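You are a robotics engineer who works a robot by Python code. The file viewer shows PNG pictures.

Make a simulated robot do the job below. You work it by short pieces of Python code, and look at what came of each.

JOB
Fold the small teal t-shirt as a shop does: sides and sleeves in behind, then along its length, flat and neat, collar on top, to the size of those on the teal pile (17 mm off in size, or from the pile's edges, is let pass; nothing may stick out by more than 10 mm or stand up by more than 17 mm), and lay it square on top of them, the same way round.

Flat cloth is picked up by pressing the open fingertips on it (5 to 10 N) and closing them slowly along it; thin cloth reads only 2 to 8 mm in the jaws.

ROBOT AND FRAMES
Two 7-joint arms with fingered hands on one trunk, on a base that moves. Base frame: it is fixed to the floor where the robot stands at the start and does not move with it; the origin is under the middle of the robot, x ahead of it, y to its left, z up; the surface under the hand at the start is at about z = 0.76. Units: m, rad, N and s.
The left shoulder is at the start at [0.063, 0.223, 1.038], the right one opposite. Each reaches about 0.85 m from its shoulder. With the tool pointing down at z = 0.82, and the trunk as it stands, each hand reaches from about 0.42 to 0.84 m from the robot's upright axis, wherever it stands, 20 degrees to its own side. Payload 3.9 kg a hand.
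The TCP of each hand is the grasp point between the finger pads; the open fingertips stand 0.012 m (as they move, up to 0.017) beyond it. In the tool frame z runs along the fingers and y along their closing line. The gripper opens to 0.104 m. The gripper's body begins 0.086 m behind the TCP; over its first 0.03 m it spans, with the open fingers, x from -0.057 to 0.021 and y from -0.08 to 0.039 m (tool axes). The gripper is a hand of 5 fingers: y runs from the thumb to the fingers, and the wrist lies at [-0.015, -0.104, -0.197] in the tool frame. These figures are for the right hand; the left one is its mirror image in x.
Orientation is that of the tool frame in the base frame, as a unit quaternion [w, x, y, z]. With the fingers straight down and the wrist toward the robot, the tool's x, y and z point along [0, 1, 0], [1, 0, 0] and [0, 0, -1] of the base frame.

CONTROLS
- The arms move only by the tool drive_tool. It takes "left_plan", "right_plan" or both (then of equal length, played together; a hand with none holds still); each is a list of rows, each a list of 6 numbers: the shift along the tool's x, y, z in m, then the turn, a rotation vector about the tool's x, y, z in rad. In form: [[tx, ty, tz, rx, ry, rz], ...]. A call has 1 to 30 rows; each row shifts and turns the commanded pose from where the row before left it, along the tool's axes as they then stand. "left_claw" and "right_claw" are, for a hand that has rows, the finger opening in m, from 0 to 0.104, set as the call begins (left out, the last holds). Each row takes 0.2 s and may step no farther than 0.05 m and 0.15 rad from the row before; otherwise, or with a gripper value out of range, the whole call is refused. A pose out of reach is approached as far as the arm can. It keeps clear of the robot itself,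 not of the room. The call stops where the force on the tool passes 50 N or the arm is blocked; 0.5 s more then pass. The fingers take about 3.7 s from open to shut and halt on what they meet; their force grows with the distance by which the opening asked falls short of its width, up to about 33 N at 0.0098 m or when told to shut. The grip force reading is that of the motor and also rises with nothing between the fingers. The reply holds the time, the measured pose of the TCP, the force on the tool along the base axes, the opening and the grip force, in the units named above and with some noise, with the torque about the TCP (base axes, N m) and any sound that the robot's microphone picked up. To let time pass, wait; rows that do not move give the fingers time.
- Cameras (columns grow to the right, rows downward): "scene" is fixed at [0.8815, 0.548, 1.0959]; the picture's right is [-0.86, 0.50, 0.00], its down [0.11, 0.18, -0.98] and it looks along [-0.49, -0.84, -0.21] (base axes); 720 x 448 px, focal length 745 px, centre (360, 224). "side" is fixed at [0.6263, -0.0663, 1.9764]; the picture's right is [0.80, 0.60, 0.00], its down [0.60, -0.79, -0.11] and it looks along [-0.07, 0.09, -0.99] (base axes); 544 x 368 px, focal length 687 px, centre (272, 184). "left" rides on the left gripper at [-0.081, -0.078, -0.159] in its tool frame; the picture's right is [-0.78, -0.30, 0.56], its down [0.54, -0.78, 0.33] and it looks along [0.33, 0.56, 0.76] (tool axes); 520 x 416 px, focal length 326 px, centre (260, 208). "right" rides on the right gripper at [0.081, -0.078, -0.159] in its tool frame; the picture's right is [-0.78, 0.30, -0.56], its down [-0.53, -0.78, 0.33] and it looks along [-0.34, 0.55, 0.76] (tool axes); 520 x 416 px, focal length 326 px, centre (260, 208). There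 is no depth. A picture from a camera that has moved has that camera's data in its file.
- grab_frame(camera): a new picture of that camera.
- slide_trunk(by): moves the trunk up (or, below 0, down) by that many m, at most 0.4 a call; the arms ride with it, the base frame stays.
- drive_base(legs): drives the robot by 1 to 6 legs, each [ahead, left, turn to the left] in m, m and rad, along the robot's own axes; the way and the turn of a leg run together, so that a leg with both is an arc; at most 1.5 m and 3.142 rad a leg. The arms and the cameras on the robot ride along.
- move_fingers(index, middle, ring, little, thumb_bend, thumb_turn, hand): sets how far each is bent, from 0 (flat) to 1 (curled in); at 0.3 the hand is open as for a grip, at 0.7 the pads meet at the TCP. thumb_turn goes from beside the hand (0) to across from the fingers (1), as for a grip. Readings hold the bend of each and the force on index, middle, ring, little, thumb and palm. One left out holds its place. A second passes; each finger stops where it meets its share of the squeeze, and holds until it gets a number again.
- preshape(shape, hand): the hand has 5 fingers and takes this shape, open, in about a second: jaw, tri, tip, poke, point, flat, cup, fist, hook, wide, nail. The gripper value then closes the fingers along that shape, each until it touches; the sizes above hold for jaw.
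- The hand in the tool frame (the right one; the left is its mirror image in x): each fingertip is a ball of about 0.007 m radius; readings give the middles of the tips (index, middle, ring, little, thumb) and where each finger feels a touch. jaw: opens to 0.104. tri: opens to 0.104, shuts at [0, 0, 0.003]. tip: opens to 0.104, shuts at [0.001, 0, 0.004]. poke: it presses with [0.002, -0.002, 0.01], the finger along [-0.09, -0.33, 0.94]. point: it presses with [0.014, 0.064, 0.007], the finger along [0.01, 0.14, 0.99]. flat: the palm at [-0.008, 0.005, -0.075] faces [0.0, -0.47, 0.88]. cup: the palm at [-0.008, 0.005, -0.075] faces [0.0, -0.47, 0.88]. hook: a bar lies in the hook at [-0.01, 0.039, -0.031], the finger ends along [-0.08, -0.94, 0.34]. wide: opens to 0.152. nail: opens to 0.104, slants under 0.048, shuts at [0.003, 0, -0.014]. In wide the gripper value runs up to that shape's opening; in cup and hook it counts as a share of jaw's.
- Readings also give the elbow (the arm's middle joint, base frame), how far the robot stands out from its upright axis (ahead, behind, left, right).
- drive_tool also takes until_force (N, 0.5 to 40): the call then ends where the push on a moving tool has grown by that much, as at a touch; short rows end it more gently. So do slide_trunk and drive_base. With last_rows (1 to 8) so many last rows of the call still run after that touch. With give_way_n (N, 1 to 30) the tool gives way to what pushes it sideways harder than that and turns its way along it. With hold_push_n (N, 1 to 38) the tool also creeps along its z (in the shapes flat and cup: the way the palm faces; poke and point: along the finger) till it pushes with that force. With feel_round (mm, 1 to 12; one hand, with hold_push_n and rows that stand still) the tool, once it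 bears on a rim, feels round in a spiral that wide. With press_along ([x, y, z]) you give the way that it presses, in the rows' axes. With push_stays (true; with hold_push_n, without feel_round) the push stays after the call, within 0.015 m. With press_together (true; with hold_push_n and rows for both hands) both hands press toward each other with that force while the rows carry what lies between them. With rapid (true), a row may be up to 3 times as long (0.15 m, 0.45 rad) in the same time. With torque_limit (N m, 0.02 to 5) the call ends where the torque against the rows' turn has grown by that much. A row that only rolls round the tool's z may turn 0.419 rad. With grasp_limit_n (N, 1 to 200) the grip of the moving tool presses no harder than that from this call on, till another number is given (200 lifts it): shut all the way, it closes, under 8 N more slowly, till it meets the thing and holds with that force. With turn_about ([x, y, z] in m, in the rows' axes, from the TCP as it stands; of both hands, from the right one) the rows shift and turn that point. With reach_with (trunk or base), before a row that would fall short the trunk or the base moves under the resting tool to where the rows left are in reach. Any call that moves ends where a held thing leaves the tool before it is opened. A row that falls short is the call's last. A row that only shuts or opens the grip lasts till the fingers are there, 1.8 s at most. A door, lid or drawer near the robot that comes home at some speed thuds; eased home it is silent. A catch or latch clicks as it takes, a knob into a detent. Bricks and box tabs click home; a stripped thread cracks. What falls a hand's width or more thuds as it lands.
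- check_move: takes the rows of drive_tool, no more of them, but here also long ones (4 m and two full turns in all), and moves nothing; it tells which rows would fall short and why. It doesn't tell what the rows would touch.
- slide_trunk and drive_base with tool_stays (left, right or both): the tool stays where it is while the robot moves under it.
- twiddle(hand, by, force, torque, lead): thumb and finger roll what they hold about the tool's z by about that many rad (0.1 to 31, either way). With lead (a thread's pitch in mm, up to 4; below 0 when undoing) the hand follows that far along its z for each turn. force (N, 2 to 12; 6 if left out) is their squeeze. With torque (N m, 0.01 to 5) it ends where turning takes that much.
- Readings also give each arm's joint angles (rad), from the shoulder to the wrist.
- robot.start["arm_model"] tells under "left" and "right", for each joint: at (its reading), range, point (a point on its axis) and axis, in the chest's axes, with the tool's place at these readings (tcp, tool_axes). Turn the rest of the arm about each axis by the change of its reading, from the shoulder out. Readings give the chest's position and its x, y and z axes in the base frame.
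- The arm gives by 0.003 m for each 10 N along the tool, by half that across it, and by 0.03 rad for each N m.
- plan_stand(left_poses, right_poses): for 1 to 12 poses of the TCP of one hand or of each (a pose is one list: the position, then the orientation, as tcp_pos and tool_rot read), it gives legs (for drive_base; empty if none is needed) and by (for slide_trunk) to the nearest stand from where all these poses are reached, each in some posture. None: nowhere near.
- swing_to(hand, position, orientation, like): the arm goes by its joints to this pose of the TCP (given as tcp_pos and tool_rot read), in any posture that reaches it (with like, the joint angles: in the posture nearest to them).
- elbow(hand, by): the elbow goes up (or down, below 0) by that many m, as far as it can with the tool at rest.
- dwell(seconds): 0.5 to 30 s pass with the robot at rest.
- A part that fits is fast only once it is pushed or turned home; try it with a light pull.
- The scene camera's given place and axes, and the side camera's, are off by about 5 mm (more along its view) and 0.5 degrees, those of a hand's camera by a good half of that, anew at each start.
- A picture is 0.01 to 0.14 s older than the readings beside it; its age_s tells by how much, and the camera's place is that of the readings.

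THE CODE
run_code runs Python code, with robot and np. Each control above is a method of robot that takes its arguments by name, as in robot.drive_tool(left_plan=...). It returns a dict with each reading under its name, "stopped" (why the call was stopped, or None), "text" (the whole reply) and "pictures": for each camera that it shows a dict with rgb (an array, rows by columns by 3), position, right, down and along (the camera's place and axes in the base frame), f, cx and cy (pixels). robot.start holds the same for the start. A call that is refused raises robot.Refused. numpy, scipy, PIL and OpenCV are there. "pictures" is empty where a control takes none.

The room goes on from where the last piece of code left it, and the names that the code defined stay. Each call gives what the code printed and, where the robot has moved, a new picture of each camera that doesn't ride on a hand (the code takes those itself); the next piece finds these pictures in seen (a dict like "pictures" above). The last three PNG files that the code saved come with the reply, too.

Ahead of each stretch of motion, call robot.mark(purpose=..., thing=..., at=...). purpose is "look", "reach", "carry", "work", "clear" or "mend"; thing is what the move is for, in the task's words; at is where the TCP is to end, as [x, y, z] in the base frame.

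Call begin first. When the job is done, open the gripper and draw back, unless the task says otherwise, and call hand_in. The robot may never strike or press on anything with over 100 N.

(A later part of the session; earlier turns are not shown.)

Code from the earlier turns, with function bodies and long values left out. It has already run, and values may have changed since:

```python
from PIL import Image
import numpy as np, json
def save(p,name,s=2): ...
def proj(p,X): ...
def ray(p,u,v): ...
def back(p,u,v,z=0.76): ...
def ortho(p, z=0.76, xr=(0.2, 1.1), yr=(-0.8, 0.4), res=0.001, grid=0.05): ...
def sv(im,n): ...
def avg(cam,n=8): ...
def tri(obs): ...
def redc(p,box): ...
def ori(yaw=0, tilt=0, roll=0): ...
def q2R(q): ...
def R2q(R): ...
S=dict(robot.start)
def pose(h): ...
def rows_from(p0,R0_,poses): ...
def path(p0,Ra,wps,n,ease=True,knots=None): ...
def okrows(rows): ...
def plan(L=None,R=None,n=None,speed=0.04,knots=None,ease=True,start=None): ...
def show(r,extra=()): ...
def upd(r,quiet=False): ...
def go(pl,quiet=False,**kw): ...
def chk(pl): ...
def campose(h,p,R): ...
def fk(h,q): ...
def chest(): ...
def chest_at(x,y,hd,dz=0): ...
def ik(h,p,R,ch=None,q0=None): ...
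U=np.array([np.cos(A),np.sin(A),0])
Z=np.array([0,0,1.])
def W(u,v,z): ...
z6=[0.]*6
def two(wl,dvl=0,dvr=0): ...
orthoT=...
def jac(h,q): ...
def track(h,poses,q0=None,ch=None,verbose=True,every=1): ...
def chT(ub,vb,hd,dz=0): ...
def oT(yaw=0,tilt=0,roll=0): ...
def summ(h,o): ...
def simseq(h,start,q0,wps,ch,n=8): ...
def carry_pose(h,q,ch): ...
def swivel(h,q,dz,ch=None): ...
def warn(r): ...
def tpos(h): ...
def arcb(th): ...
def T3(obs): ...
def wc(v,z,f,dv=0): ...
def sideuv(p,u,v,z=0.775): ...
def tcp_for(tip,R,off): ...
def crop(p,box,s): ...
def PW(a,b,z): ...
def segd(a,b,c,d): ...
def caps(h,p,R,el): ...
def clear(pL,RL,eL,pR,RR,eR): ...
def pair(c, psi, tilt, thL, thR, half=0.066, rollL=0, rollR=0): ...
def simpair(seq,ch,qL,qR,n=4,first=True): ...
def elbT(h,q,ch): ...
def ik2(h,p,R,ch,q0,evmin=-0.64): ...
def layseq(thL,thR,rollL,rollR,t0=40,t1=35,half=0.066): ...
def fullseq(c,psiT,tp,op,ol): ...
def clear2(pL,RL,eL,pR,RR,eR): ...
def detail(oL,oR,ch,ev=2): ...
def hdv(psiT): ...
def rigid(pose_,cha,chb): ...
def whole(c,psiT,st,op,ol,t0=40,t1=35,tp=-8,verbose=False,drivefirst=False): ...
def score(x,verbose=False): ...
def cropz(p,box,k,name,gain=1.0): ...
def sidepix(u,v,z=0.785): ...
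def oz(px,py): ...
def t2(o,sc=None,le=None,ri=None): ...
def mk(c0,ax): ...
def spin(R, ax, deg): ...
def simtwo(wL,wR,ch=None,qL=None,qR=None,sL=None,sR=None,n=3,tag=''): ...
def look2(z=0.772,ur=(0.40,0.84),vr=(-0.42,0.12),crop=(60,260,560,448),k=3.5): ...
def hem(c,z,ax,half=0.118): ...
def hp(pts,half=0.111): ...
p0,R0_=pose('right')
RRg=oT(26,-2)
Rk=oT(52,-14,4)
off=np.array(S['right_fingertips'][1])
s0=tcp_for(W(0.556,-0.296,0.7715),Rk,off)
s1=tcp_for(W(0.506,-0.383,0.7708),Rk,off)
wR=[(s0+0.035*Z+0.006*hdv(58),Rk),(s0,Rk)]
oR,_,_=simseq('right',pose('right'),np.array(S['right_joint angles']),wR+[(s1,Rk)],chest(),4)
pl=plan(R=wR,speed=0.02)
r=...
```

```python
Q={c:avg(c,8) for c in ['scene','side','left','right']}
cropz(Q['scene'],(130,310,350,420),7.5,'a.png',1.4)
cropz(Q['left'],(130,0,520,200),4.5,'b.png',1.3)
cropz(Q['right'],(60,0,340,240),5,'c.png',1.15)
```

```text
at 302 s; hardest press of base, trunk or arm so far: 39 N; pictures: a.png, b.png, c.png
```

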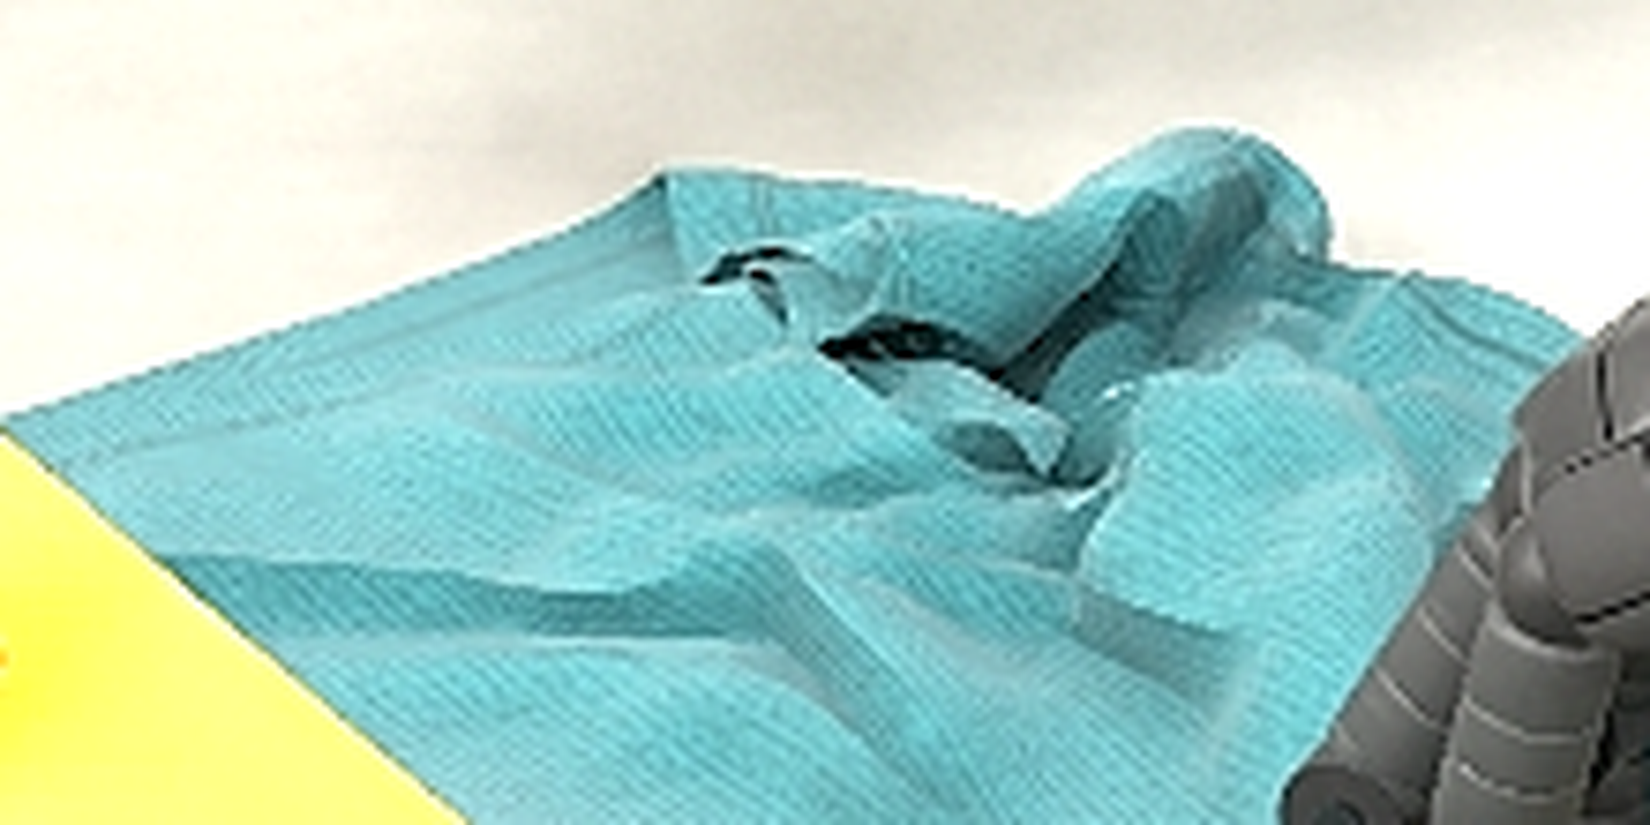

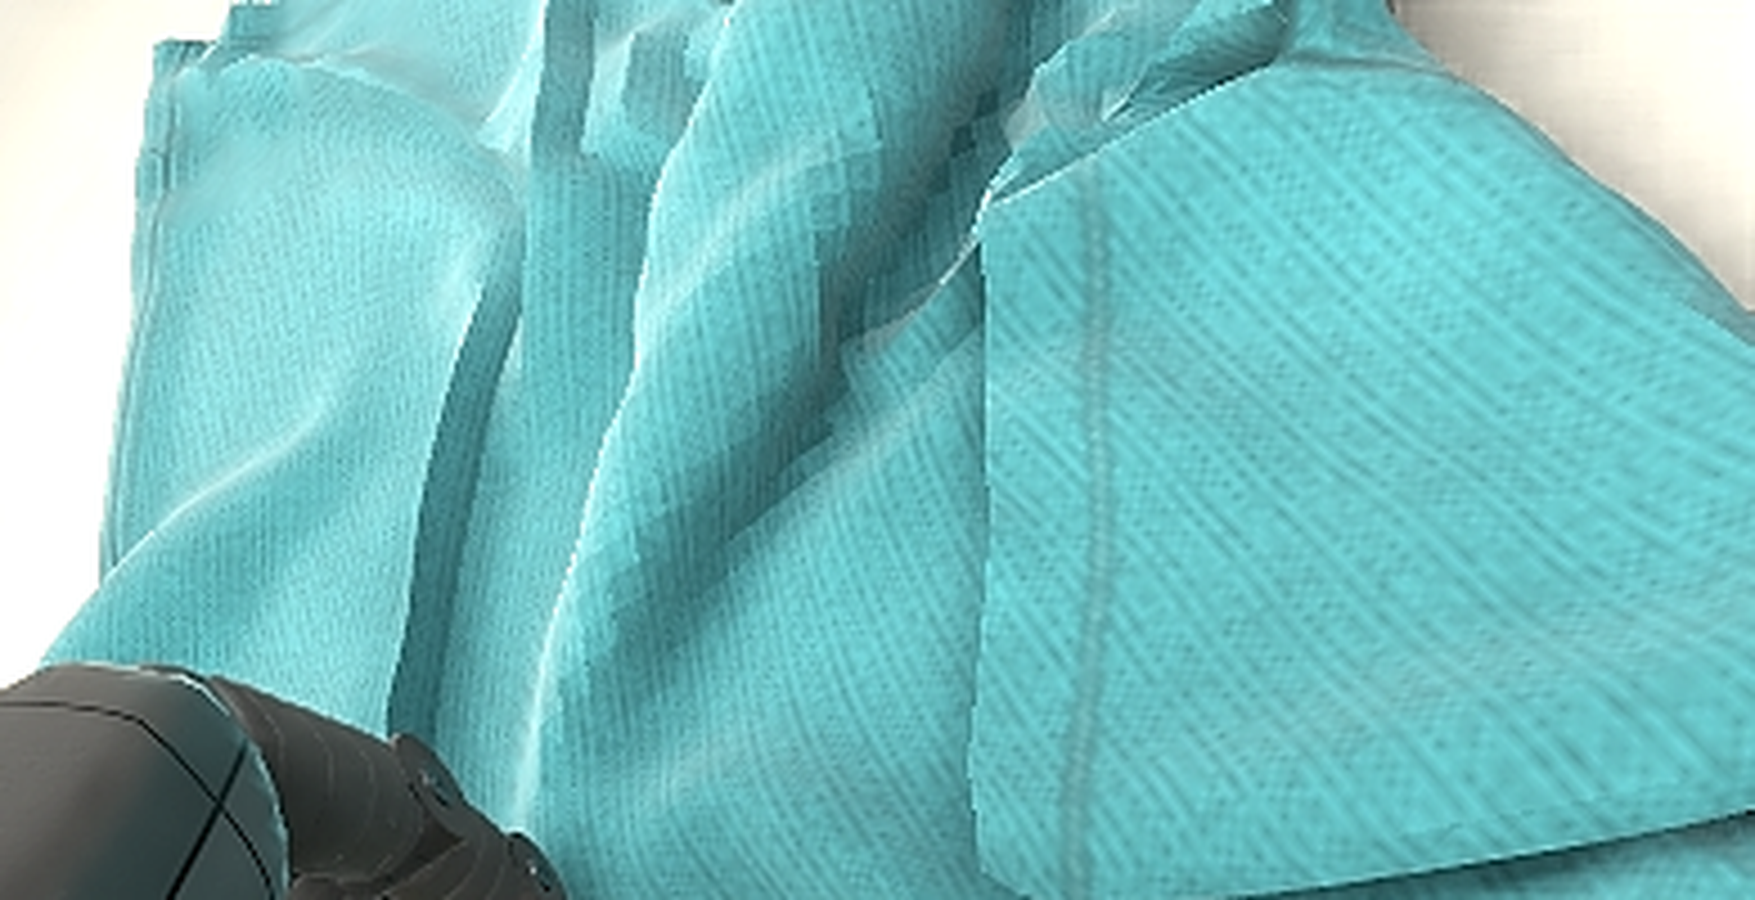

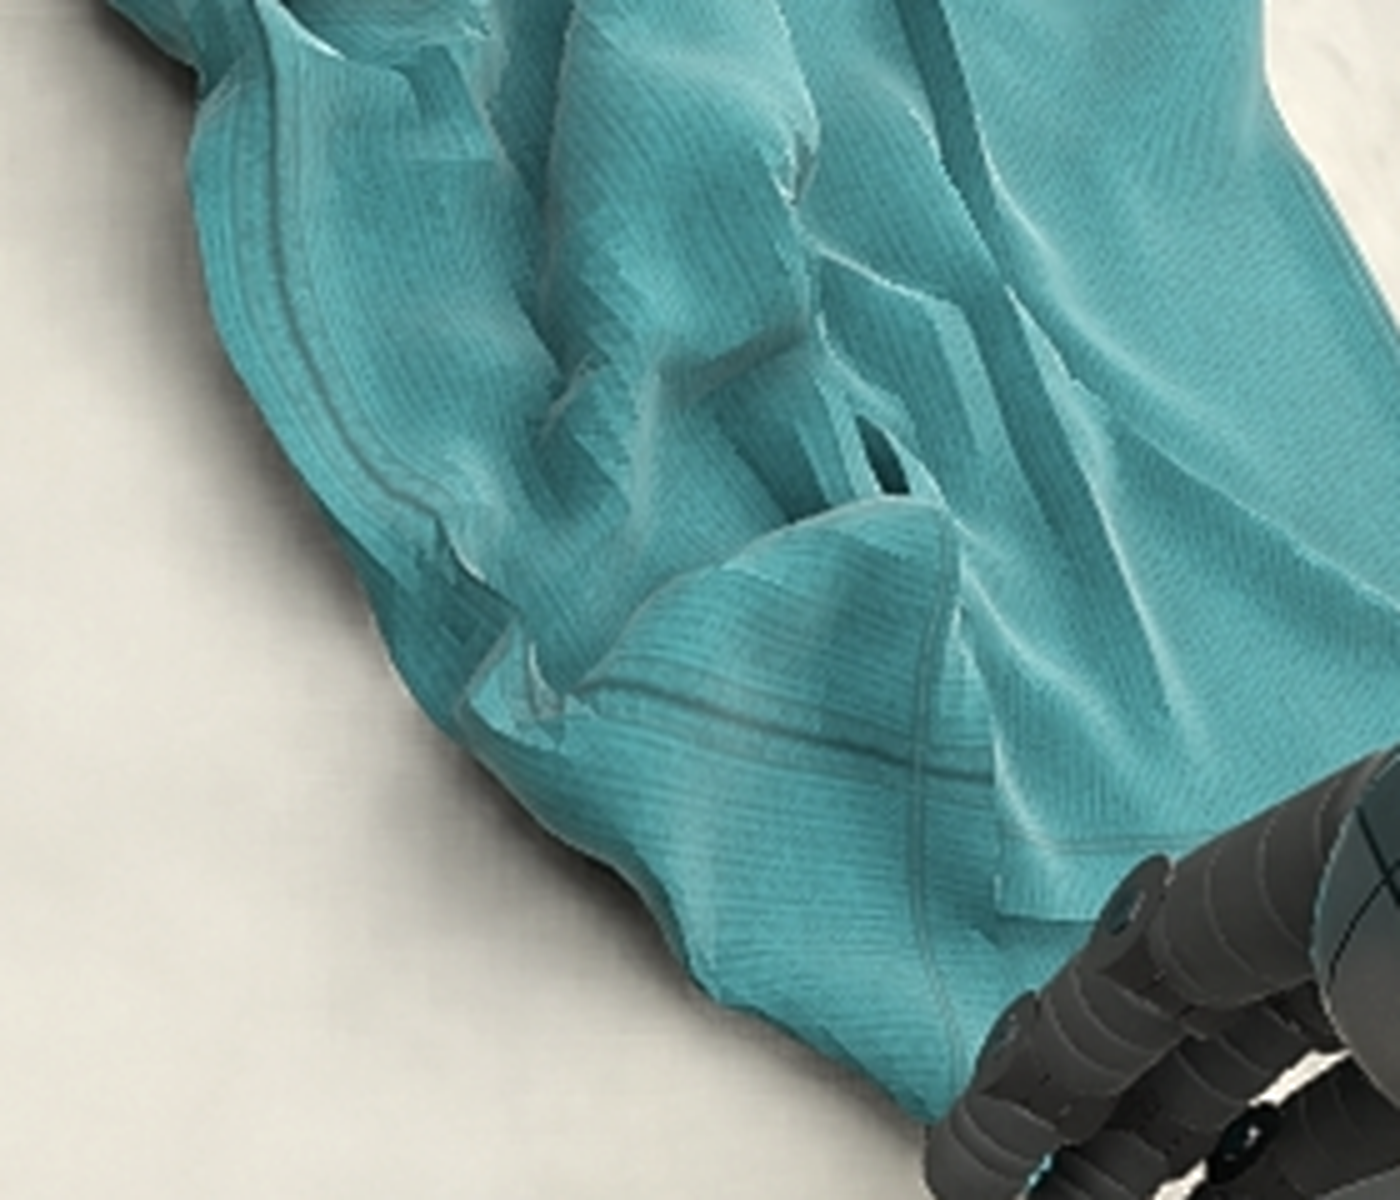

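```python
RRg=oT(6,-2); gR=W(0.560,-0.296,0.7785)
wR=[(W(0.545,-0.32,0.835),oT(18,-3)),(gR+0.03*Z,RRg),(gR,RRg)]
oR,_,_=simseq('right',pose('right'),np.array(S['right_joint angles']),wR,chest(),4); print(summ('right',oR))
pl=plan(R=wR,speed=0.02,knots=[0,0.4,0.72,1]); r=chk(pl)
if 'every row' in r['text']:
    robot.mark(purpose='mend',thing='small teal t-shirt: pull the flipped hem corner out again',at=list(gR))
    r=go(pl); warn(r); q1=avg('right',3)
    r=go({'right_plan':[z6]*8},right_claw=0.0,grasp_limit_n=16); warn(r); q2=avg('right',3)
    r=go(plan(R=[(gR+0.025*Z-0.005*U,RRg)],speed=0.009)); warn(r); q3=avg('right',3)
    Image.fromarray(np.hstack([q['rgb'][130:380,120:330] for q in (q1,q2,q3)])).resize((1890,750),Image.LANCZOS).save('c.png')
    cropz(avg('scene',4),(130,290,350,420),7,'a.png',1.4)
```

```text
r err 0.000 minmargin j4 0.18 q4min 2.24 elb zmin 1.050 (u 0.39) v[-0.67,-0.60]
every row is in reach
right fingertips at the last pose, as now bent (base frame): [[0.613, -0.215, 0.774], [0.617, -0.231, 0.774], [0.623, -0.247, 0.777], [0.628, -0.262, 0.79], [0.568, -0.231, 0.776]]
stopped None; time 305.2; 
left [0.5758, 0.0666, 0.7733] ypr [-55.3   0.3   0. ] F [-0.9, 1.1, 5.3] gap 0.064 grip 0.1 ff [0.1, 0.1, 0.0, 0.1, 0.1, 0.1] elb [0.318, 0.381, 0.984]
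right [0.5922, -0.2257, 0.7789] ypr [12.9 -2.   0.1] F [0.3, -0.1, 0.6] gap 0.0336 grip 0.0 ff [0.0, 0.0, 0.0, 0.0, 0.1, 0.0] elb [0.457, -0.554, 1.052]
stopped None; time 308.9; 
left [0.5763, 0.0665, 0.7734] ypr [-55.3   0.3   0.2] F [-0.2, 0.8, 5.5] gap 0.0633 grip 0.0 ff [0.0, 0.0, 0.1, 0.0, 0.0, 0.0] elb [0.319, 0.381, 0.984]
right [0.5922, -0.2258, 0.779] ypr [13.  -2.   0.1] F [0.4, 0.0, 0.8] gap 0.0 grip 16.1 ff [0.0, 0.1, 0.1, 0.0, 0.0, 0.0] elb [0.456, -0.554, 1.052]
stopped None; time 309.8; 
left [0.5759, 0.0663, 0.7733] ypr [-55.3   0.3   0. ] F [-1.0, 0.1, 5.2] gap 0.0637 grip 0.1 ff [0.0, 0.0, 0.1, 0.1, 0.0, 0.0] elb [0.319, 0.381, 0.984]
right [0.5871, -0.2261, 0.8033] ypr [13.  -2.   0.1] F [0.5, 0.2, 0.1] gap 0.0 grip 15.9 ff [0.1, 0.0, 0.0, 0.0, 0.0, 0.0] elb [0.452, -0.558, 1.063]
at 310 s; hardest press of base, trunk or arm so far: 39 N; pictures: scene, side, c.png, a.png
```

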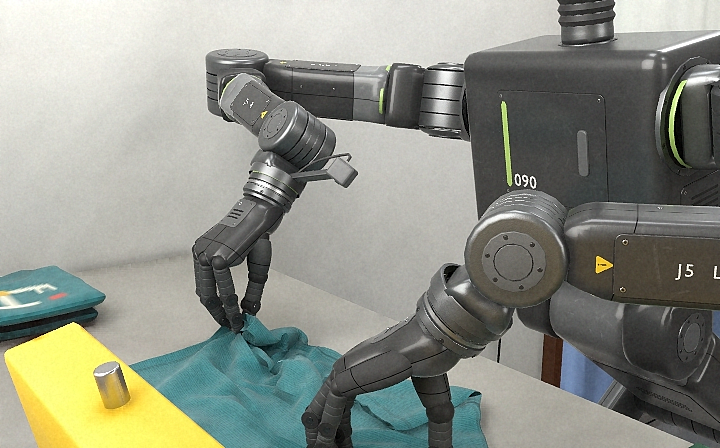

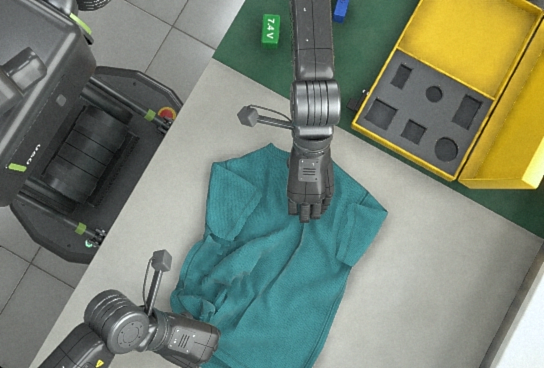

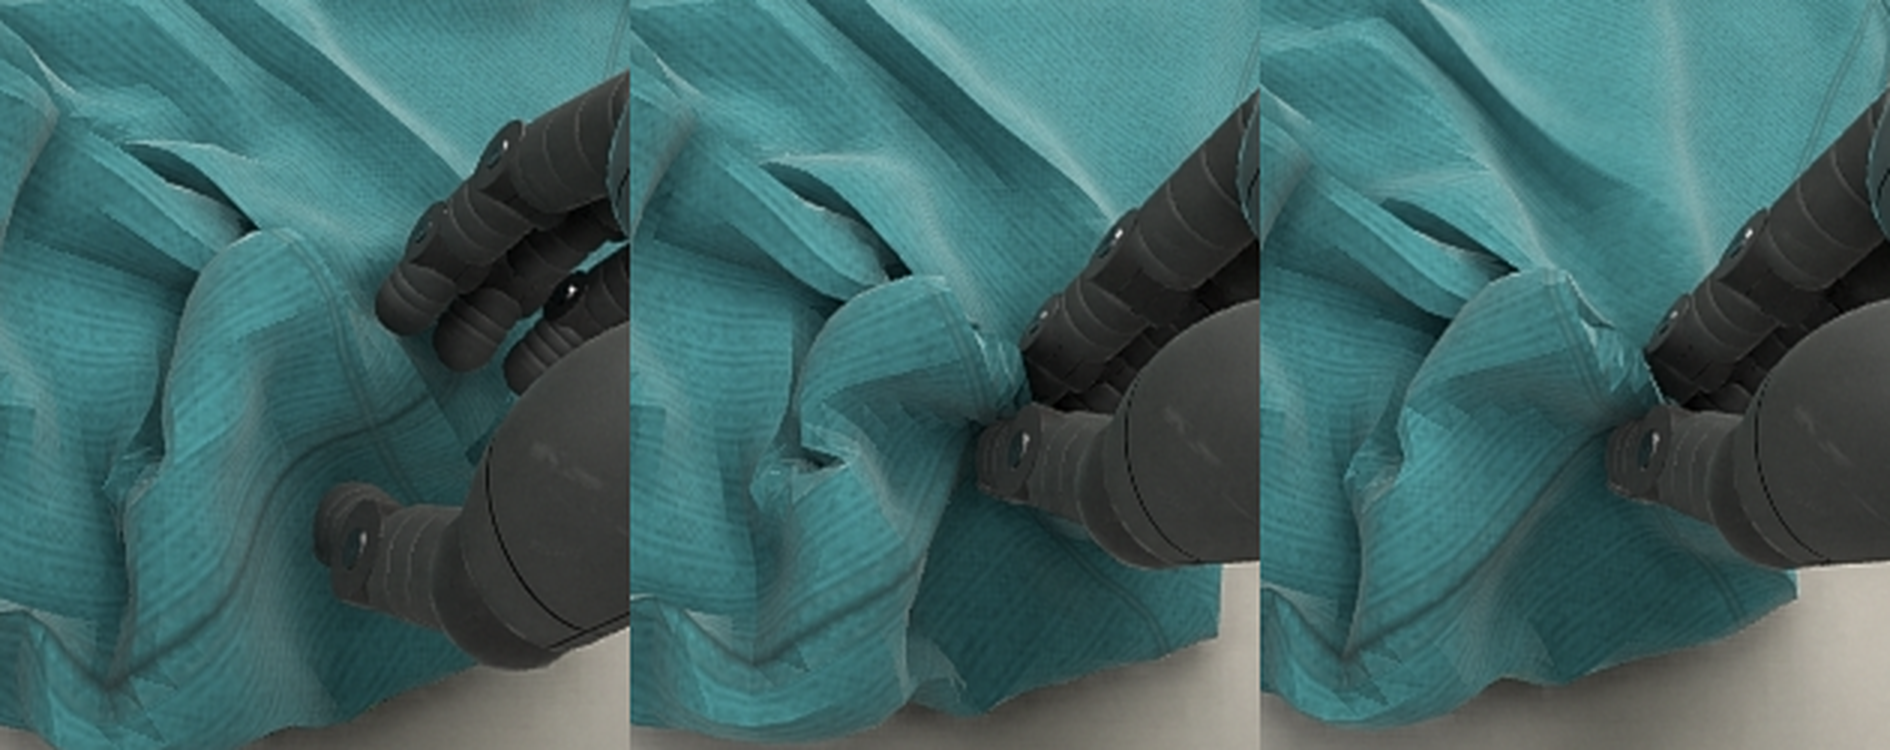

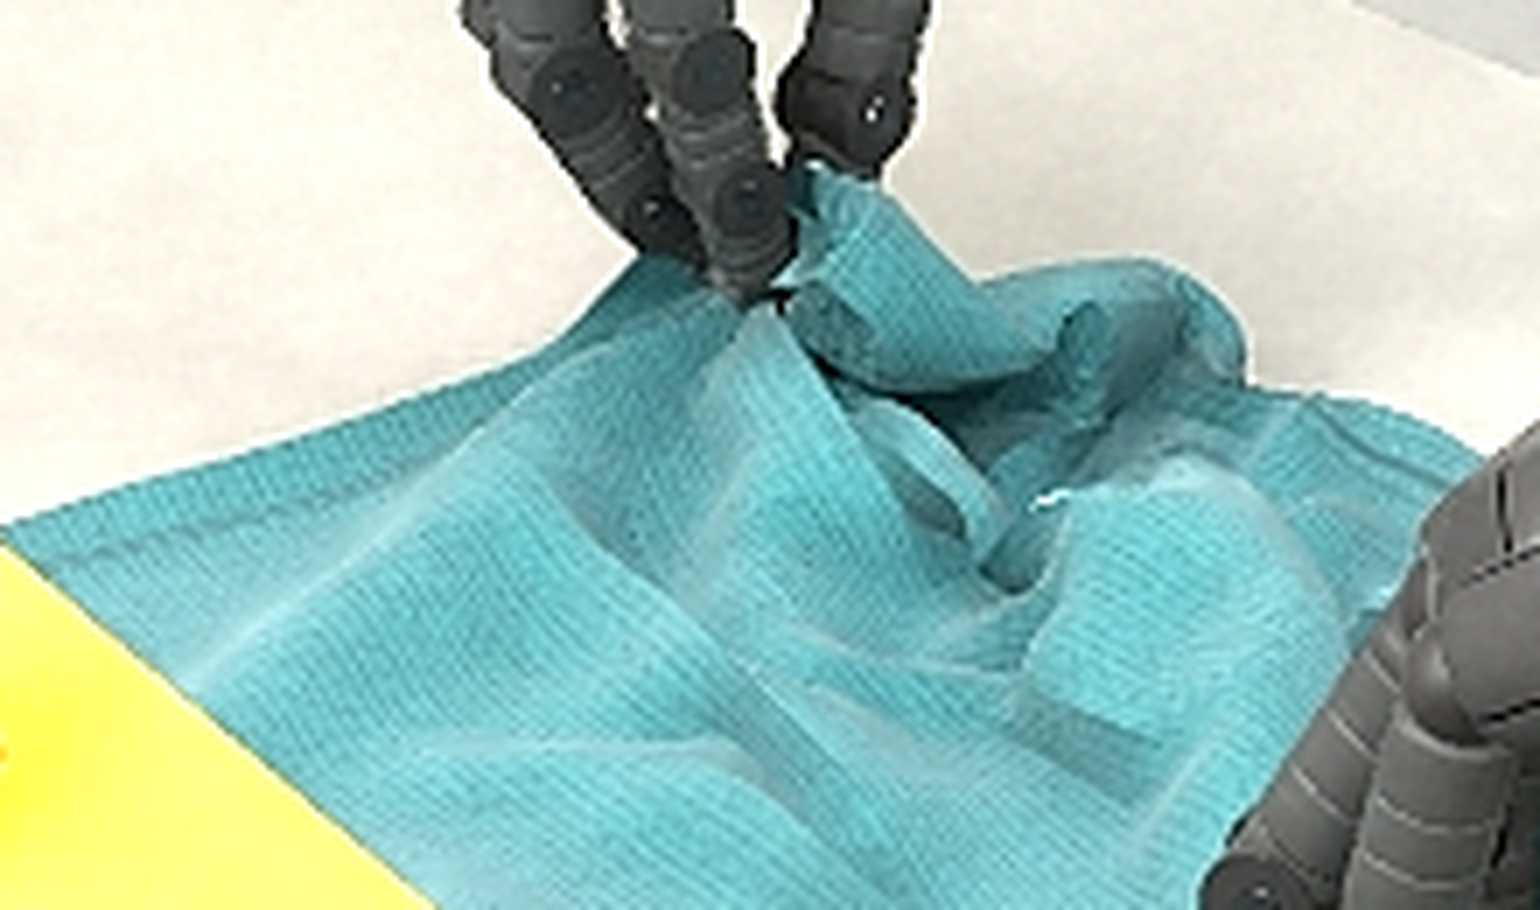

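```python
wR=[(W(0.553,-0.33,0.808),oT(12,-2)),(W(0.552,-0.364,0.790),oT(18,-2))]
pl=plan(R=wR,speed=0.011); r=chk(pl)
if 'every row' in r['text']:
    r=go(pl); warn(r)
    r=go({'right_plan':[z6]*6},right_claw=0.03); warn(r)
    Q={c:avg(c,6) for c in ['scene','side','right']}
    cropz(Q['right'],(0,60,340,400),3.3,'c.png',1.2)
    sv(orthoT(Q['side'],z=0.768,ur=(0.36,0.84),vr=(-0.42,0.12),res=0.0004),'o0.png')
    cropz(Q['scene'],(130,290,350,420),7,'a.png',1.4)
```

```text
every row is in reach
right fingertips at the last pose, as now bent (base frame): [[0.596, -0.29, 0.786], [0.599, -0.305, 0.785], [0.603, -0.32, 0.79], [0.612, -0.332, 0.802], [0.585, -0.3, 0.786]]
stopped None; time 312.2; 
left [0.5762, 0.0659, 0.7735] ypr [-55.3   0.3   0. ] F [-0.7, -0.4, 5.5] gap 0.063 grip 0.0 ff [0.0, 0.0, 0.0, 0.0, 0.0, 0.0] elb [0.318, 0.38, 0.986]
right [0.5926, -0.2945, 0.79] ypr [25.  -2.  -0.1] F [0.2, 1.6, 0.6] gap 0.0 grip 16.1 ff [0.0, 0.1, 0.0, 0.0, 0.0, 0.1] elb [0.383, -0.617, 1.055]
stopped None; time 314.5; 
left [0.5762, 0.0662, 0.7731] ypr [-55.3   0.3   0. ] F [-0.5, -0.3, 4.3] gap 0.063 grip 0.1 ff [0.0, 0.1, 0.1, 0.0, 0.0, 0.0] elb [0.318, 0.38, 0.986]
right [0.5925, -0.2945, 0.79] ypr [24.9 -2.  -0.1] F [0.2, 0.3, 0.5] gap 0.0304 grip 0.0 ff [0.0, 0.0, 0.1, 0.1, 0.0, 0.0] elb [0.383, -0.617, 1.055]
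at 315 s; hardest press of base, trunk or arm so far: 39 N; pictures: scene, side, c.png, o0.png, a.png
```

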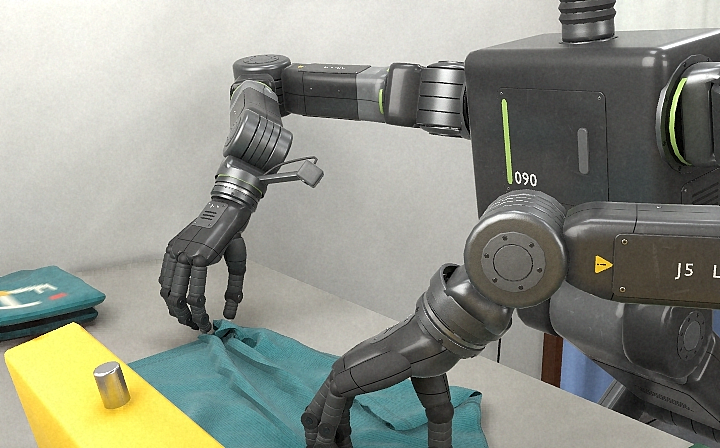

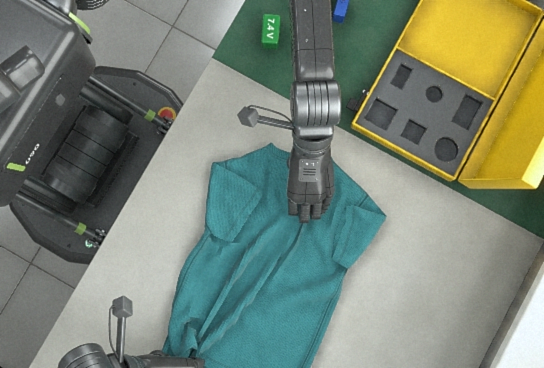

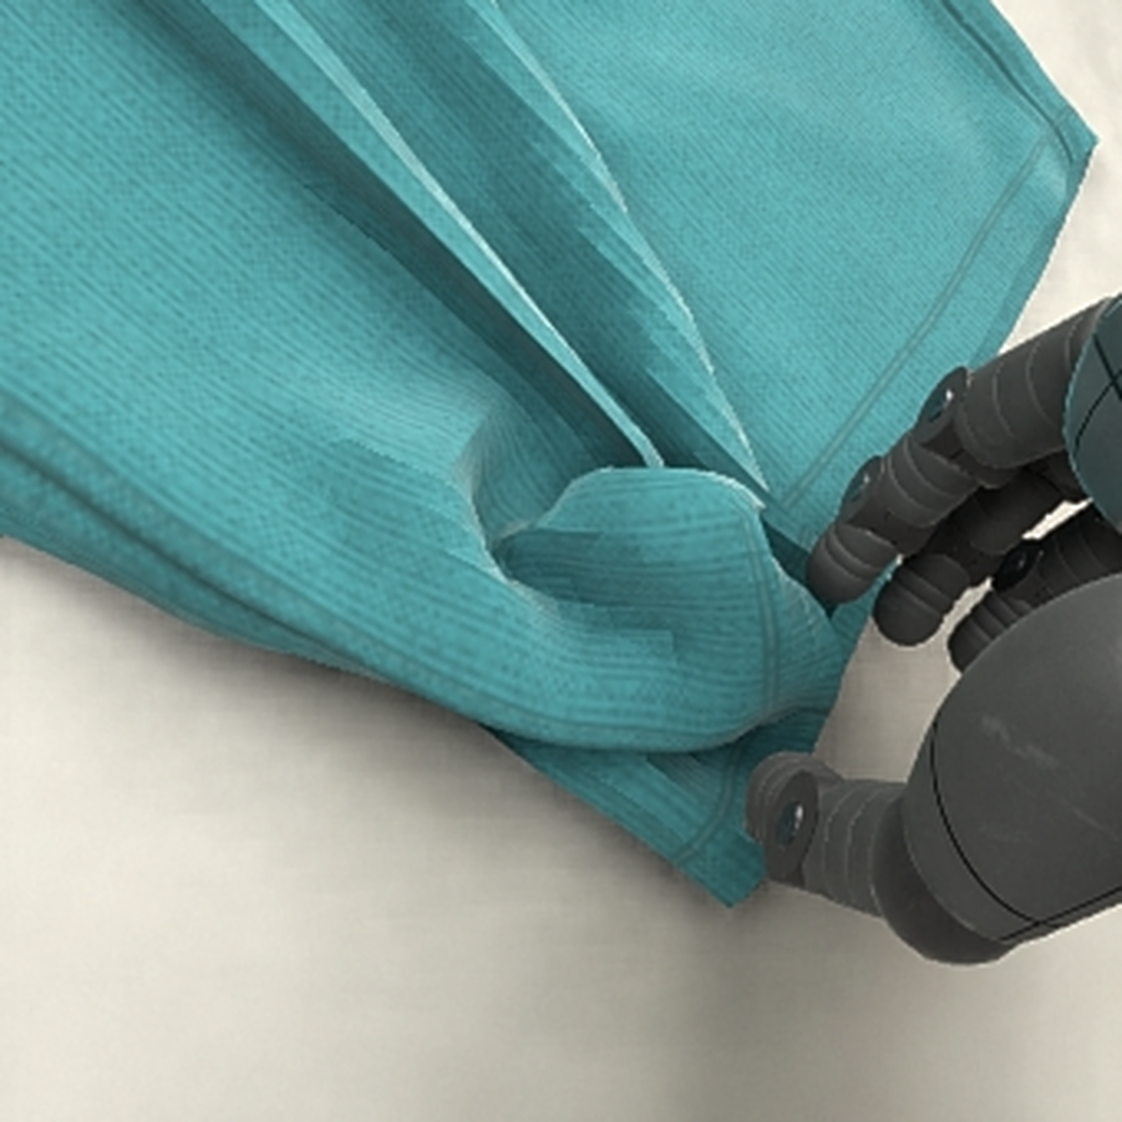

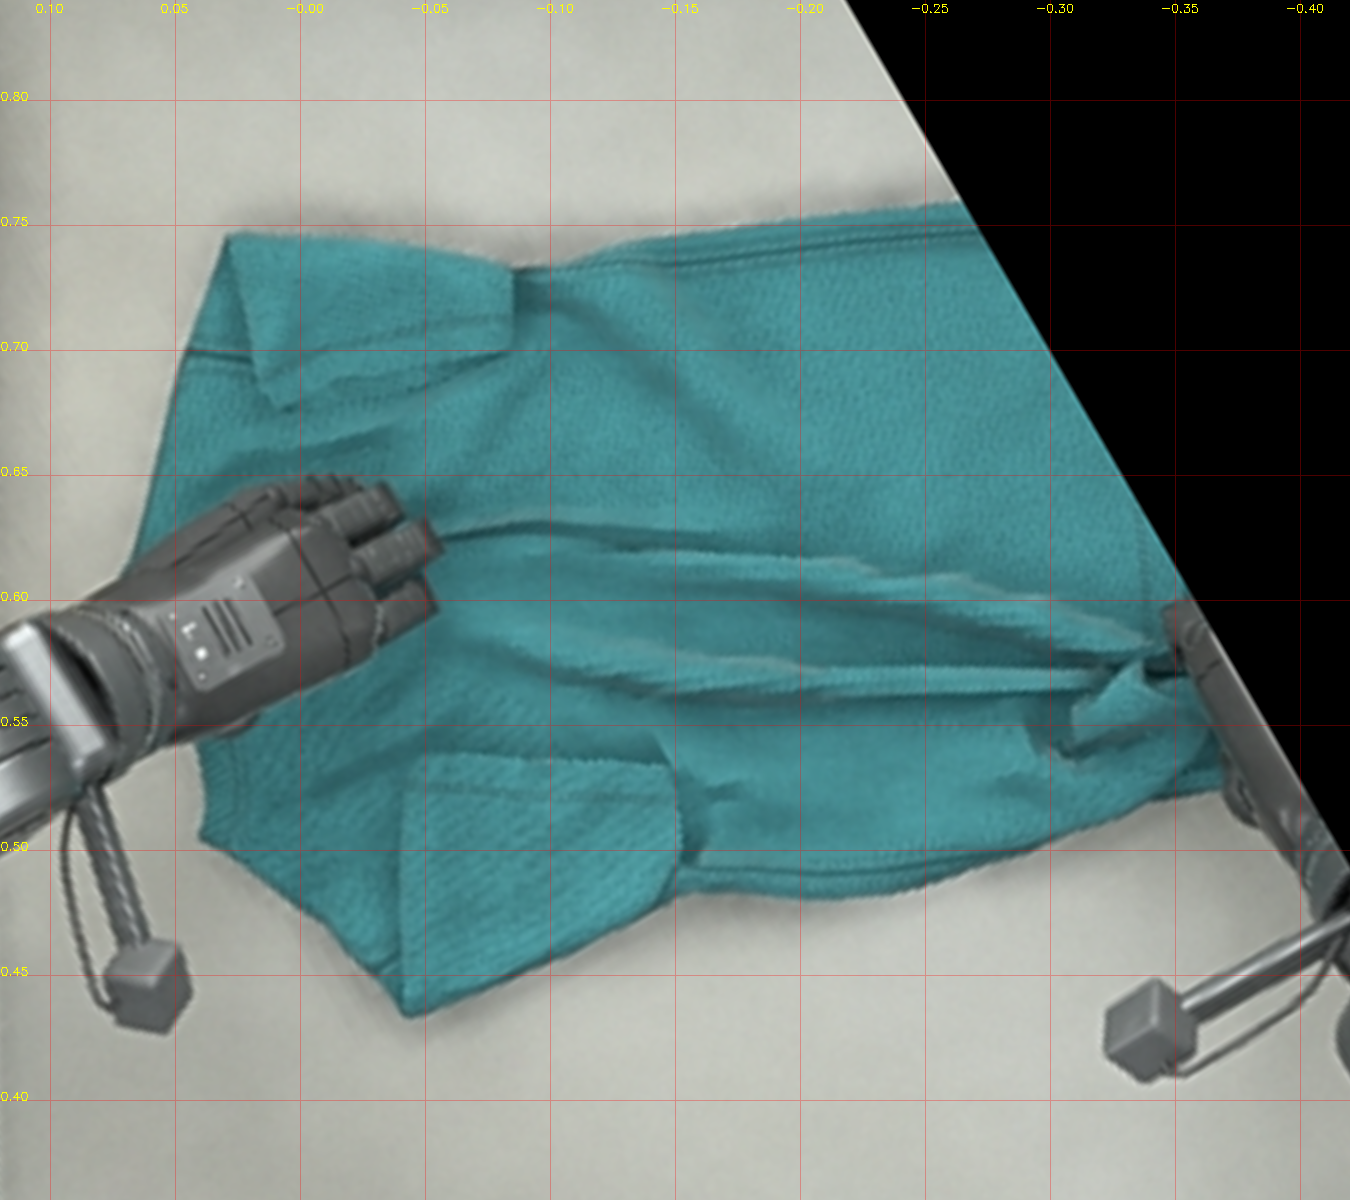

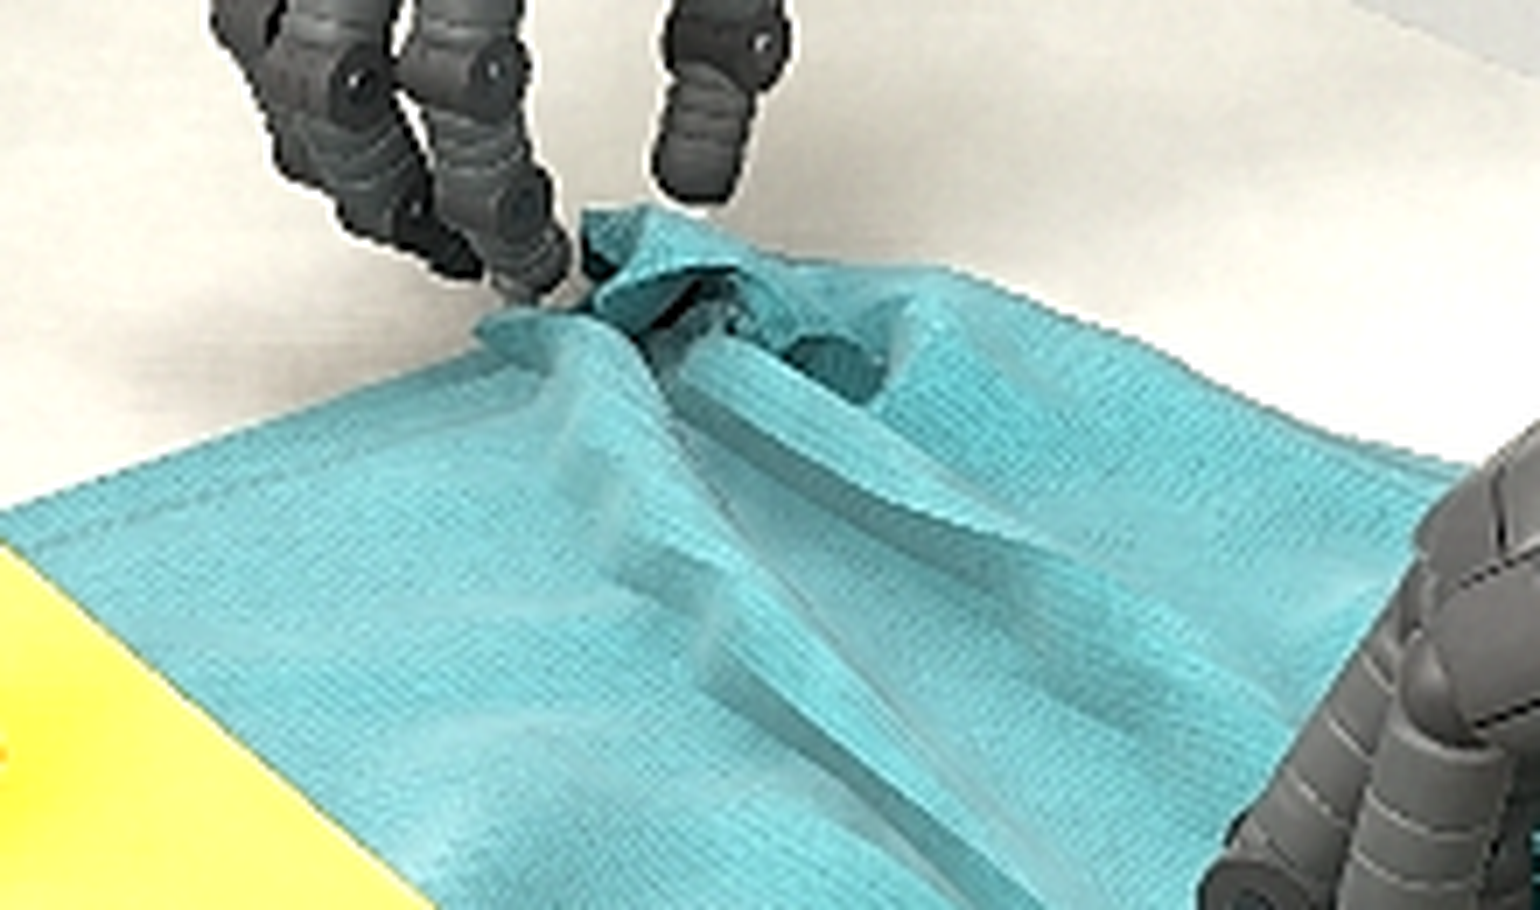

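```python
import inspect
import dis
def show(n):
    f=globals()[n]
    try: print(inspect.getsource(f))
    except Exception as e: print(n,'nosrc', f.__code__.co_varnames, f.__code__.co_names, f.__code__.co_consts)
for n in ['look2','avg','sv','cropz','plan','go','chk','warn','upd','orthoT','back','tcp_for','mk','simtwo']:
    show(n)
look2()
```

```text
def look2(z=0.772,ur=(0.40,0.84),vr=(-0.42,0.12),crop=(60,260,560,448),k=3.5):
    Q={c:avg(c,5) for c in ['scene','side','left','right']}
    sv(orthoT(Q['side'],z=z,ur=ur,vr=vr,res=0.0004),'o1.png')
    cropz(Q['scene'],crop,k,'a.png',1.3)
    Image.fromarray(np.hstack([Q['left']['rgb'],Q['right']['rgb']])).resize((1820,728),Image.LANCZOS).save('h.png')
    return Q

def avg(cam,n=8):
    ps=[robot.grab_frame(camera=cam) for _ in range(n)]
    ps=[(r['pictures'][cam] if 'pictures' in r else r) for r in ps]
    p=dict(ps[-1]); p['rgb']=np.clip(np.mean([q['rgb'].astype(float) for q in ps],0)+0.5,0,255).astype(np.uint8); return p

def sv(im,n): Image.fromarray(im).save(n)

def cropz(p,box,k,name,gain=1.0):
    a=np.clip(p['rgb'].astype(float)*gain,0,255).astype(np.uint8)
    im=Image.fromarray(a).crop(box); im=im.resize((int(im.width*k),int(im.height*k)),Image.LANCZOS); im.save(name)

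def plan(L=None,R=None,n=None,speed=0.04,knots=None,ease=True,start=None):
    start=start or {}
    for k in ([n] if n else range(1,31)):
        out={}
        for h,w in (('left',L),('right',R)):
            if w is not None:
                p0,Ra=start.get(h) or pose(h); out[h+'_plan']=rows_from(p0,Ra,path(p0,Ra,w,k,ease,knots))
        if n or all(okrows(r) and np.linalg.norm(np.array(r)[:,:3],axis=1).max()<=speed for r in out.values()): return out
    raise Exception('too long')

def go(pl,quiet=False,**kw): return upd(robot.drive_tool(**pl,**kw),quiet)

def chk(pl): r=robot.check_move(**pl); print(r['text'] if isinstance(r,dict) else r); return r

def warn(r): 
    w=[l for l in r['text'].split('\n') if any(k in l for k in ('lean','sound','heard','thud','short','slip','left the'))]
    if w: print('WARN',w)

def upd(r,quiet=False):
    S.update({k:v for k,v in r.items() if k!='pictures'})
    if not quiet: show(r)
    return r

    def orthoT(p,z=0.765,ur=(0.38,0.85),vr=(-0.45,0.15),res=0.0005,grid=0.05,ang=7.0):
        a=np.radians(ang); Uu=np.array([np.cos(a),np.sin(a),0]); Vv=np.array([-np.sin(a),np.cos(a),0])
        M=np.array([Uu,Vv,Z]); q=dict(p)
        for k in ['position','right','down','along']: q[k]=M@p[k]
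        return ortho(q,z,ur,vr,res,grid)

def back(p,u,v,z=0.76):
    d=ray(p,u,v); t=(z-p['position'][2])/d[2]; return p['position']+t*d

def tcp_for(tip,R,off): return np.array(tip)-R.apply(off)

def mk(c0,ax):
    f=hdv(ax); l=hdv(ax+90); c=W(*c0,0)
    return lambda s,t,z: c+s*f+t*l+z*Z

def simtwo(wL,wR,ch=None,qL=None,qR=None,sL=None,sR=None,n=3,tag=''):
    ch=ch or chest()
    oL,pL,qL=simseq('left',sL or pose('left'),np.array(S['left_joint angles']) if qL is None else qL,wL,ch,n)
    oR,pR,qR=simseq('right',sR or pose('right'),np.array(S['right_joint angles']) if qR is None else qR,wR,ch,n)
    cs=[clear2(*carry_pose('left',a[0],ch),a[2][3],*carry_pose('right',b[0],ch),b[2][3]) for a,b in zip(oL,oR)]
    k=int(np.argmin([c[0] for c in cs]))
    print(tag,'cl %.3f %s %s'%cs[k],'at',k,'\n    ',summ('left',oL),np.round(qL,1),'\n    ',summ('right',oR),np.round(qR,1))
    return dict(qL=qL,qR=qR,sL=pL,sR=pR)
at 315 s; hardest press of base, trunk or arm so far: 39 N; pictures: o1.png, a.png, h.png
```

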